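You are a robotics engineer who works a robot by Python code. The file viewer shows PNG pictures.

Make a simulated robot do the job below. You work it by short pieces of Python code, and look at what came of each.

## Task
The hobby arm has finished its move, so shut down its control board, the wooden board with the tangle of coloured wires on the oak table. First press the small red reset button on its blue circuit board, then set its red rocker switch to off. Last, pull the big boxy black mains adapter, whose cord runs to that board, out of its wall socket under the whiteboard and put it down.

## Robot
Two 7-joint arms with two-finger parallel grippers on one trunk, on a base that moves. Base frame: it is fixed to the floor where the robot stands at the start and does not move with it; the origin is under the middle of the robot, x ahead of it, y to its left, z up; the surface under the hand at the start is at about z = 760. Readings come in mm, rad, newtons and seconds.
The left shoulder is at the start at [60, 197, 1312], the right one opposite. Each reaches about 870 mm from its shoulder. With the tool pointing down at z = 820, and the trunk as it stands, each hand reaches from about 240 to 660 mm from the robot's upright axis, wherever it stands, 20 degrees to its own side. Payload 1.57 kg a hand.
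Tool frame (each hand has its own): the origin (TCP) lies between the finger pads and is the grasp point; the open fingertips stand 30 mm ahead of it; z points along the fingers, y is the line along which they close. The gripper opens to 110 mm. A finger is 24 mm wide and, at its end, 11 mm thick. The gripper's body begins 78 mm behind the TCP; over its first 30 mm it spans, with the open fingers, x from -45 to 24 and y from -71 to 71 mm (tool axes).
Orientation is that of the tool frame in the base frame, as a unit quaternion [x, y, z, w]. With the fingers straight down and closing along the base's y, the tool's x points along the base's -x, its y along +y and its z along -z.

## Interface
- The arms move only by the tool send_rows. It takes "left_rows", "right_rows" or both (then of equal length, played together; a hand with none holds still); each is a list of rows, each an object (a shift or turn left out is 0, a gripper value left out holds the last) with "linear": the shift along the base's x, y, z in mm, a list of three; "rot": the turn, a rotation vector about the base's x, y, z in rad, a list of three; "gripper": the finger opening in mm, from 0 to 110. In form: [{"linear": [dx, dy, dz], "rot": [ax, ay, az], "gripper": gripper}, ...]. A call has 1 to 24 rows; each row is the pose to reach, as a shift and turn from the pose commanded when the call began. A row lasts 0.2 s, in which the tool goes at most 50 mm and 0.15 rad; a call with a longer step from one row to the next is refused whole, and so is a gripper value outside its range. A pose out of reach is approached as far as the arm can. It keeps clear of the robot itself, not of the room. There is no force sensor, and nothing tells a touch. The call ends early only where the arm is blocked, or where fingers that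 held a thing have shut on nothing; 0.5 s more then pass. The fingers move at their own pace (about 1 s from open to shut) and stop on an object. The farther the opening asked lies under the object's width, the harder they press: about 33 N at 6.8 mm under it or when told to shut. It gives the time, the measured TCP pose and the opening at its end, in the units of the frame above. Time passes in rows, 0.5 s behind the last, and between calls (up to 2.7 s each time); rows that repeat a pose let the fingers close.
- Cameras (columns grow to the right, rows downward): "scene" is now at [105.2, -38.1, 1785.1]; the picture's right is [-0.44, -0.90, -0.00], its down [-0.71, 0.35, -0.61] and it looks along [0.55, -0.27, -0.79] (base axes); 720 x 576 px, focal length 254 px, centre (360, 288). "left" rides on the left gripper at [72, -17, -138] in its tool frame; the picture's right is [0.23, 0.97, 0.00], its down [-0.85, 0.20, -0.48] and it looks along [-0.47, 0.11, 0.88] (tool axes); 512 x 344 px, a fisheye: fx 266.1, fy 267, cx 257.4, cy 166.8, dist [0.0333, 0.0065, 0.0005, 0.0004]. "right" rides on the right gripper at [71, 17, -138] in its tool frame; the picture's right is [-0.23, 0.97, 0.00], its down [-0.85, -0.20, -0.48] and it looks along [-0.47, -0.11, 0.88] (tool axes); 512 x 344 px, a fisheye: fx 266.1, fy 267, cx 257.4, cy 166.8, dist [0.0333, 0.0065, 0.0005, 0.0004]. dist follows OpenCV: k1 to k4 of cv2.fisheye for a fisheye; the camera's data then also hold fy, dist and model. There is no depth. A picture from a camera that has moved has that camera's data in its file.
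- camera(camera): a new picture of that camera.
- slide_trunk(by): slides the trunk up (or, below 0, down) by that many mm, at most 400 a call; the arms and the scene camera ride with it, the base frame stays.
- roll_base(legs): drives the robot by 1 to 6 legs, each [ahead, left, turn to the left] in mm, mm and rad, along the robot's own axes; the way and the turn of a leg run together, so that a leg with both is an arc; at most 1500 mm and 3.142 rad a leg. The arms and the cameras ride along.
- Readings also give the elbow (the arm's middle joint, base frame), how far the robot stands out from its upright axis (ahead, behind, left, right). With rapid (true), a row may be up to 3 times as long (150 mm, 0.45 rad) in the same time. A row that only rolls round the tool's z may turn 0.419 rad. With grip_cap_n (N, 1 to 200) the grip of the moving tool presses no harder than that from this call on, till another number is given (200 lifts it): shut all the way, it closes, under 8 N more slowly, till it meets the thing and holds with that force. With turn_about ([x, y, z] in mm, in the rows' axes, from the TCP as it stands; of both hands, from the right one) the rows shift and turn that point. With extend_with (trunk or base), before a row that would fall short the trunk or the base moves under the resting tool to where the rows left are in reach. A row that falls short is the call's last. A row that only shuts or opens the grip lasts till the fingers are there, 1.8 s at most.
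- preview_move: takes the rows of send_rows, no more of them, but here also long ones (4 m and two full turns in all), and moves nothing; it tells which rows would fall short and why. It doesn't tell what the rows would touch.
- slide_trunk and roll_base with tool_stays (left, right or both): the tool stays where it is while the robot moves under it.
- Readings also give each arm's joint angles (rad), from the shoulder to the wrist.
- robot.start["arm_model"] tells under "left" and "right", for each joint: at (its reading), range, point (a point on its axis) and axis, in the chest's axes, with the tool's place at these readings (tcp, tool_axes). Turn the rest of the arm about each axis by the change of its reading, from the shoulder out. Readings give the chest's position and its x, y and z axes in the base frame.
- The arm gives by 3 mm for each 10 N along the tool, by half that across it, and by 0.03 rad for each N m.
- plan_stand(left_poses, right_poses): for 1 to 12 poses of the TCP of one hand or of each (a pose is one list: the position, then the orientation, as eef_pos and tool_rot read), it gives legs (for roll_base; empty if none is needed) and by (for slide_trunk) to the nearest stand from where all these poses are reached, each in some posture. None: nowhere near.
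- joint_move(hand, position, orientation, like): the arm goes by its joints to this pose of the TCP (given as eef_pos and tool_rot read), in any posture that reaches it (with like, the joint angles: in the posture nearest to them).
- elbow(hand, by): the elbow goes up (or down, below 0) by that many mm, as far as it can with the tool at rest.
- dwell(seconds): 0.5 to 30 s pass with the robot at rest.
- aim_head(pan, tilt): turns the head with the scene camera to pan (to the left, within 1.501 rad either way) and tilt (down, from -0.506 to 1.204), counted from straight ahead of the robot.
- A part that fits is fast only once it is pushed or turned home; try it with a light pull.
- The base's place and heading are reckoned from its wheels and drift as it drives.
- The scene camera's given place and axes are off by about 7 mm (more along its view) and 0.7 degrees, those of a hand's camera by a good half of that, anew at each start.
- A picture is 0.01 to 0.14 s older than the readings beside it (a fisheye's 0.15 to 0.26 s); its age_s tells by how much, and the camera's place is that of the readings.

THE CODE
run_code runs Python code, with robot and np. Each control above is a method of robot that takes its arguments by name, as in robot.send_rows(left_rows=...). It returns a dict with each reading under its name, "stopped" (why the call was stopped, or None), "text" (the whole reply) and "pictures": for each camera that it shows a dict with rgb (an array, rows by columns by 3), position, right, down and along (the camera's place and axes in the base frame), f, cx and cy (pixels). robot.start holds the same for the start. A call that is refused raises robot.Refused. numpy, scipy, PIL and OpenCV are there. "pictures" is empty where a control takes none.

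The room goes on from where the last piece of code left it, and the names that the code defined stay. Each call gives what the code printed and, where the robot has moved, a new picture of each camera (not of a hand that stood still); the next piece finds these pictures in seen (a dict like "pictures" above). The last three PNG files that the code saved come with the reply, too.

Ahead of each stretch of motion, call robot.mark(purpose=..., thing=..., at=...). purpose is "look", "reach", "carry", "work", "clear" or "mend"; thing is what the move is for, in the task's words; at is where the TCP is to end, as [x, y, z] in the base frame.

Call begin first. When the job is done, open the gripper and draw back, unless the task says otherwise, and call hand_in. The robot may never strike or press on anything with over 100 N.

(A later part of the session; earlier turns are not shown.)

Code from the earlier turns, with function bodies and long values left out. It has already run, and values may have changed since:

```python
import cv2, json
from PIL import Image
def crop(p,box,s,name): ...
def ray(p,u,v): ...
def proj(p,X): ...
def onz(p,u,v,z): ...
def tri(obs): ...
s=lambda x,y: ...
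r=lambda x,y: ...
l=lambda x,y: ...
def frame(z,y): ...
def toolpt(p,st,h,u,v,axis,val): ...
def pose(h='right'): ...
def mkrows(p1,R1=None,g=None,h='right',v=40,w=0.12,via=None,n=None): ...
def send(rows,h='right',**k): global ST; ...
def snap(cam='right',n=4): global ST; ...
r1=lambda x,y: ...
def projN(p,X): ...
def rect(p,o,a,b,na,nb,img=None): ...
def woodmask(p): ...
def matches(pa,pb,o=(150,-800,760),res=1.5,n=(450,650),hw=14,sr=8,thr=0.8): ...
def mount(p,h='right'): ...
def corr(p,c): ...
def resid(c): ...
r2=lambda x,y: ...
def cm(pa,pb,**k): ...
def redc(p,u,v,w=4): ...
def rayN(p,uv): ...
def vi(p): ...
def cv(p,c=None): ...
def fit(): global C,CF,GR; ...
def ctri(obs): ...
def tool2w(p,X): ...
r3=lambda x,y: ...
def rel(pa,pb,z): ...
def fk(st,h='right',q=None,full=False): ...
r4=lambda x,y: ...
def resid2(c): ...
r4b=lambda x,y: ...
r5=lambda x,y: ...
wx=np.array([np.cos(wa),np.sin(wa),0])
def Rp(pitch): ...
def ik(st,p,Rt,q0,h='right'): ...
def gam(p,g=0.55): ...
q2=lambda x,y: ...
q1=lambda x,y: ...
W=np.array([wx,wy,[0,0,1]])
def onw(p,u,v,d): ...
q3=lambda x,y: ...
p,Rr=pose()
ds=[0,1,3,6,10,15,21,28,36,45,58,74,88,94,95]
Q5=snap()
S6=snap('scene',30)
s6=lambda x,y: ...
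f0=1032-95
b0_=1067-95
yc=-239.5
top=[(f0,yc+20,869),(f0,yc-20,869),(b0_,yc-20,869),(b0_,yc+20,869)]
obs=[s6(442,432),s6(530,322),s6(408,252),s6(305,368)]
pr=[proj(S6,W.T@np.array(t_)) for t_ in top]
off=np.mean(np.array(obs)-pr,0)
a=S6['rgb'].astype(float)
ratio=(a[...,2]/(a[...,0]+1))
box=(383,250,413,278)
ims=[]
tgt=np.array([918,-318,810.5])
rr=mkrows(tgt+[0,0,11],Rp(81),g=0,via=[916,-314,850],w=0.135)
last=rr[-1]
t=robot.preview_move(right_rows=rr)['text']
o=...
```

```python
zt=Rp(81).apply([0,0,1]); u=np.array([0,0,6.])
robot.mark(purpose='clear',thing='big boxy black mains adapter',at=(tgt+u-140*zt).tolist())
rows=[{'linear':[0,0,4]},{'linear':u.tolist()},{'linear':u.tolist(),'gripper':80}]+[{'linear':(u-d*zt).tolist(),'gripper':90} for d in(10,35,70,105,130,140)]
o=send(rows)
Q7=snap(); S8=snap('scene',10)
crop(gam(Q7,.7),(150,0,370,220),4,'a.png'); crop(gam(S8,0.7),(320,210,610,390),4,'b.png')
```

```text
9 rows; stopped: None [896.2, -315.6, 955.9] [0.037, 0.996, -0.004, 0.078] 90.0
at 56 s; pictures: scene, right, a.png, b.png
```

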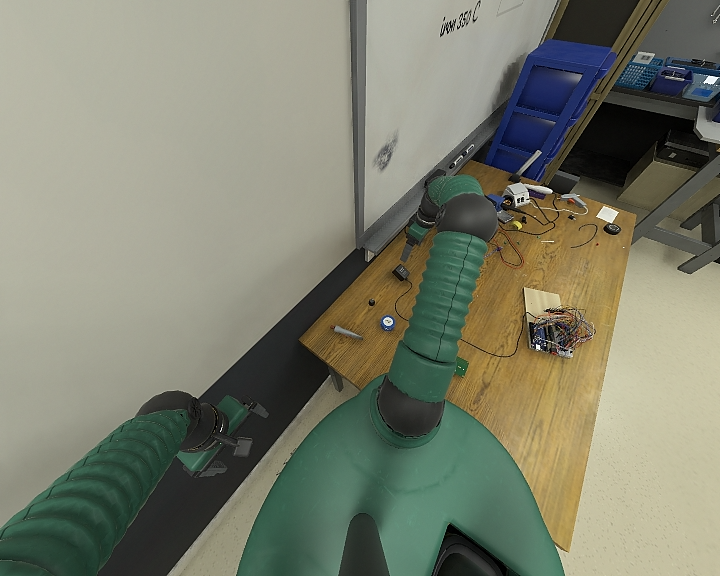

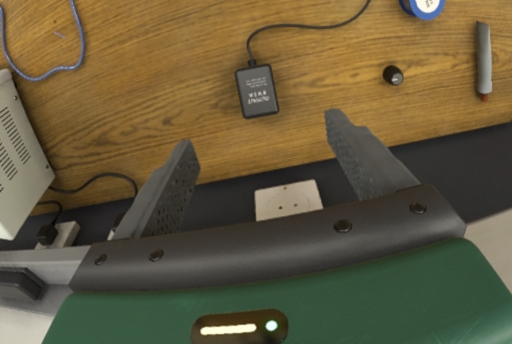

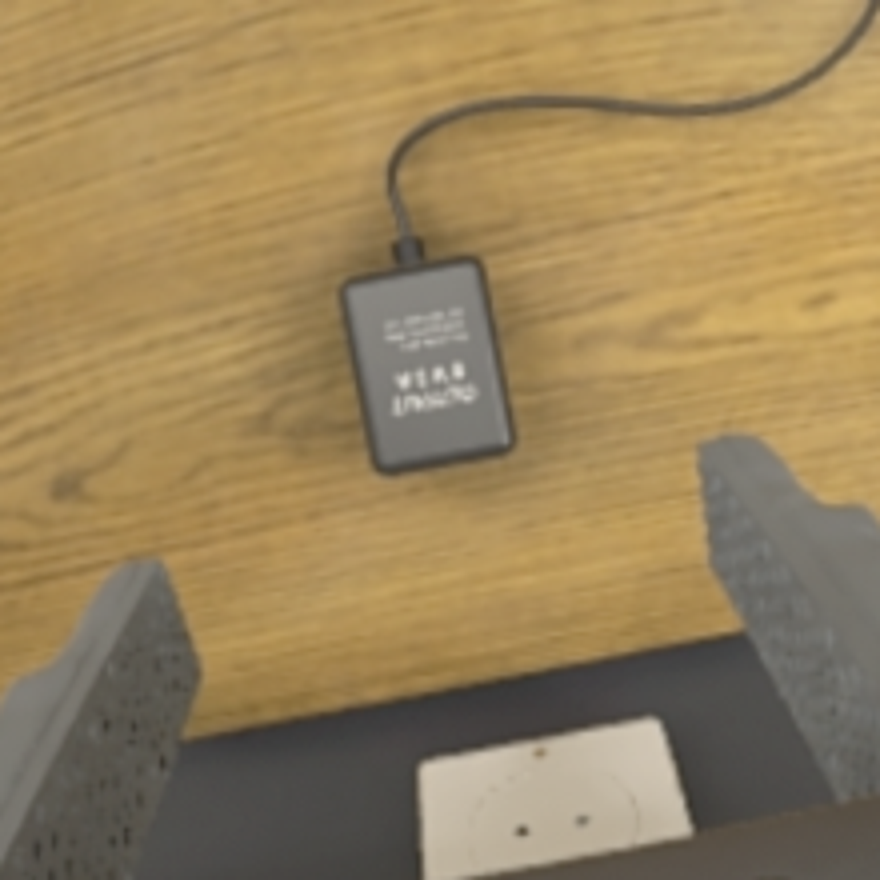

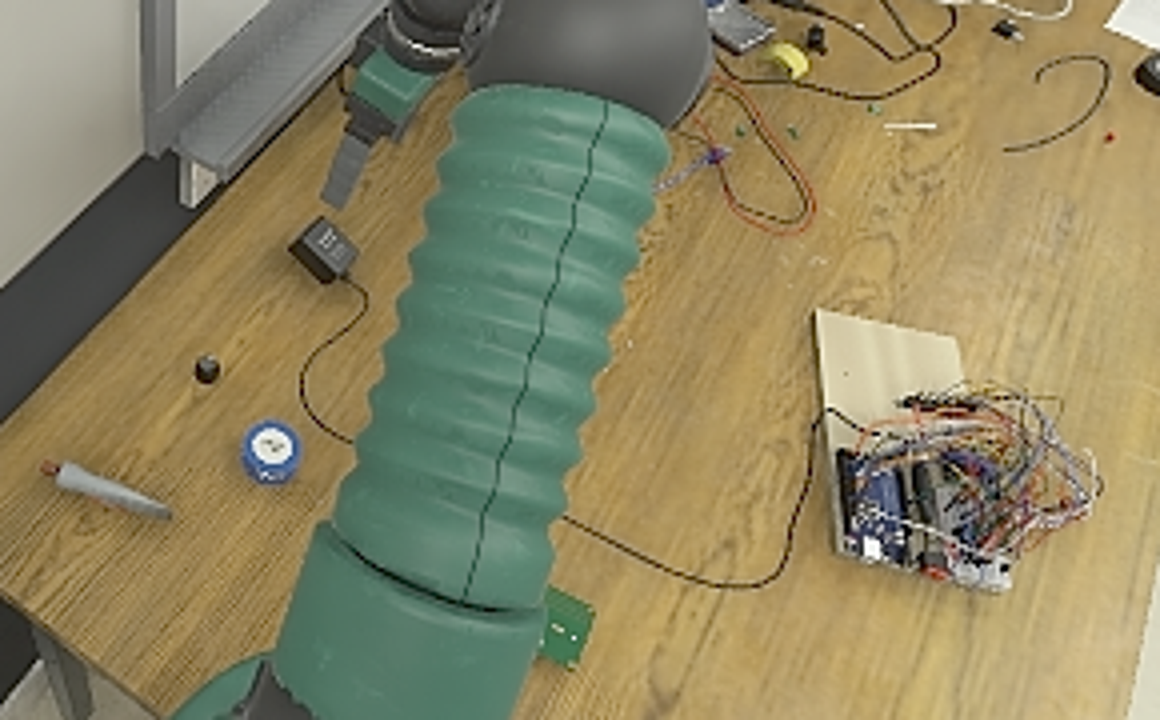

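Request:
hand_in()

```text
Handed in.
```

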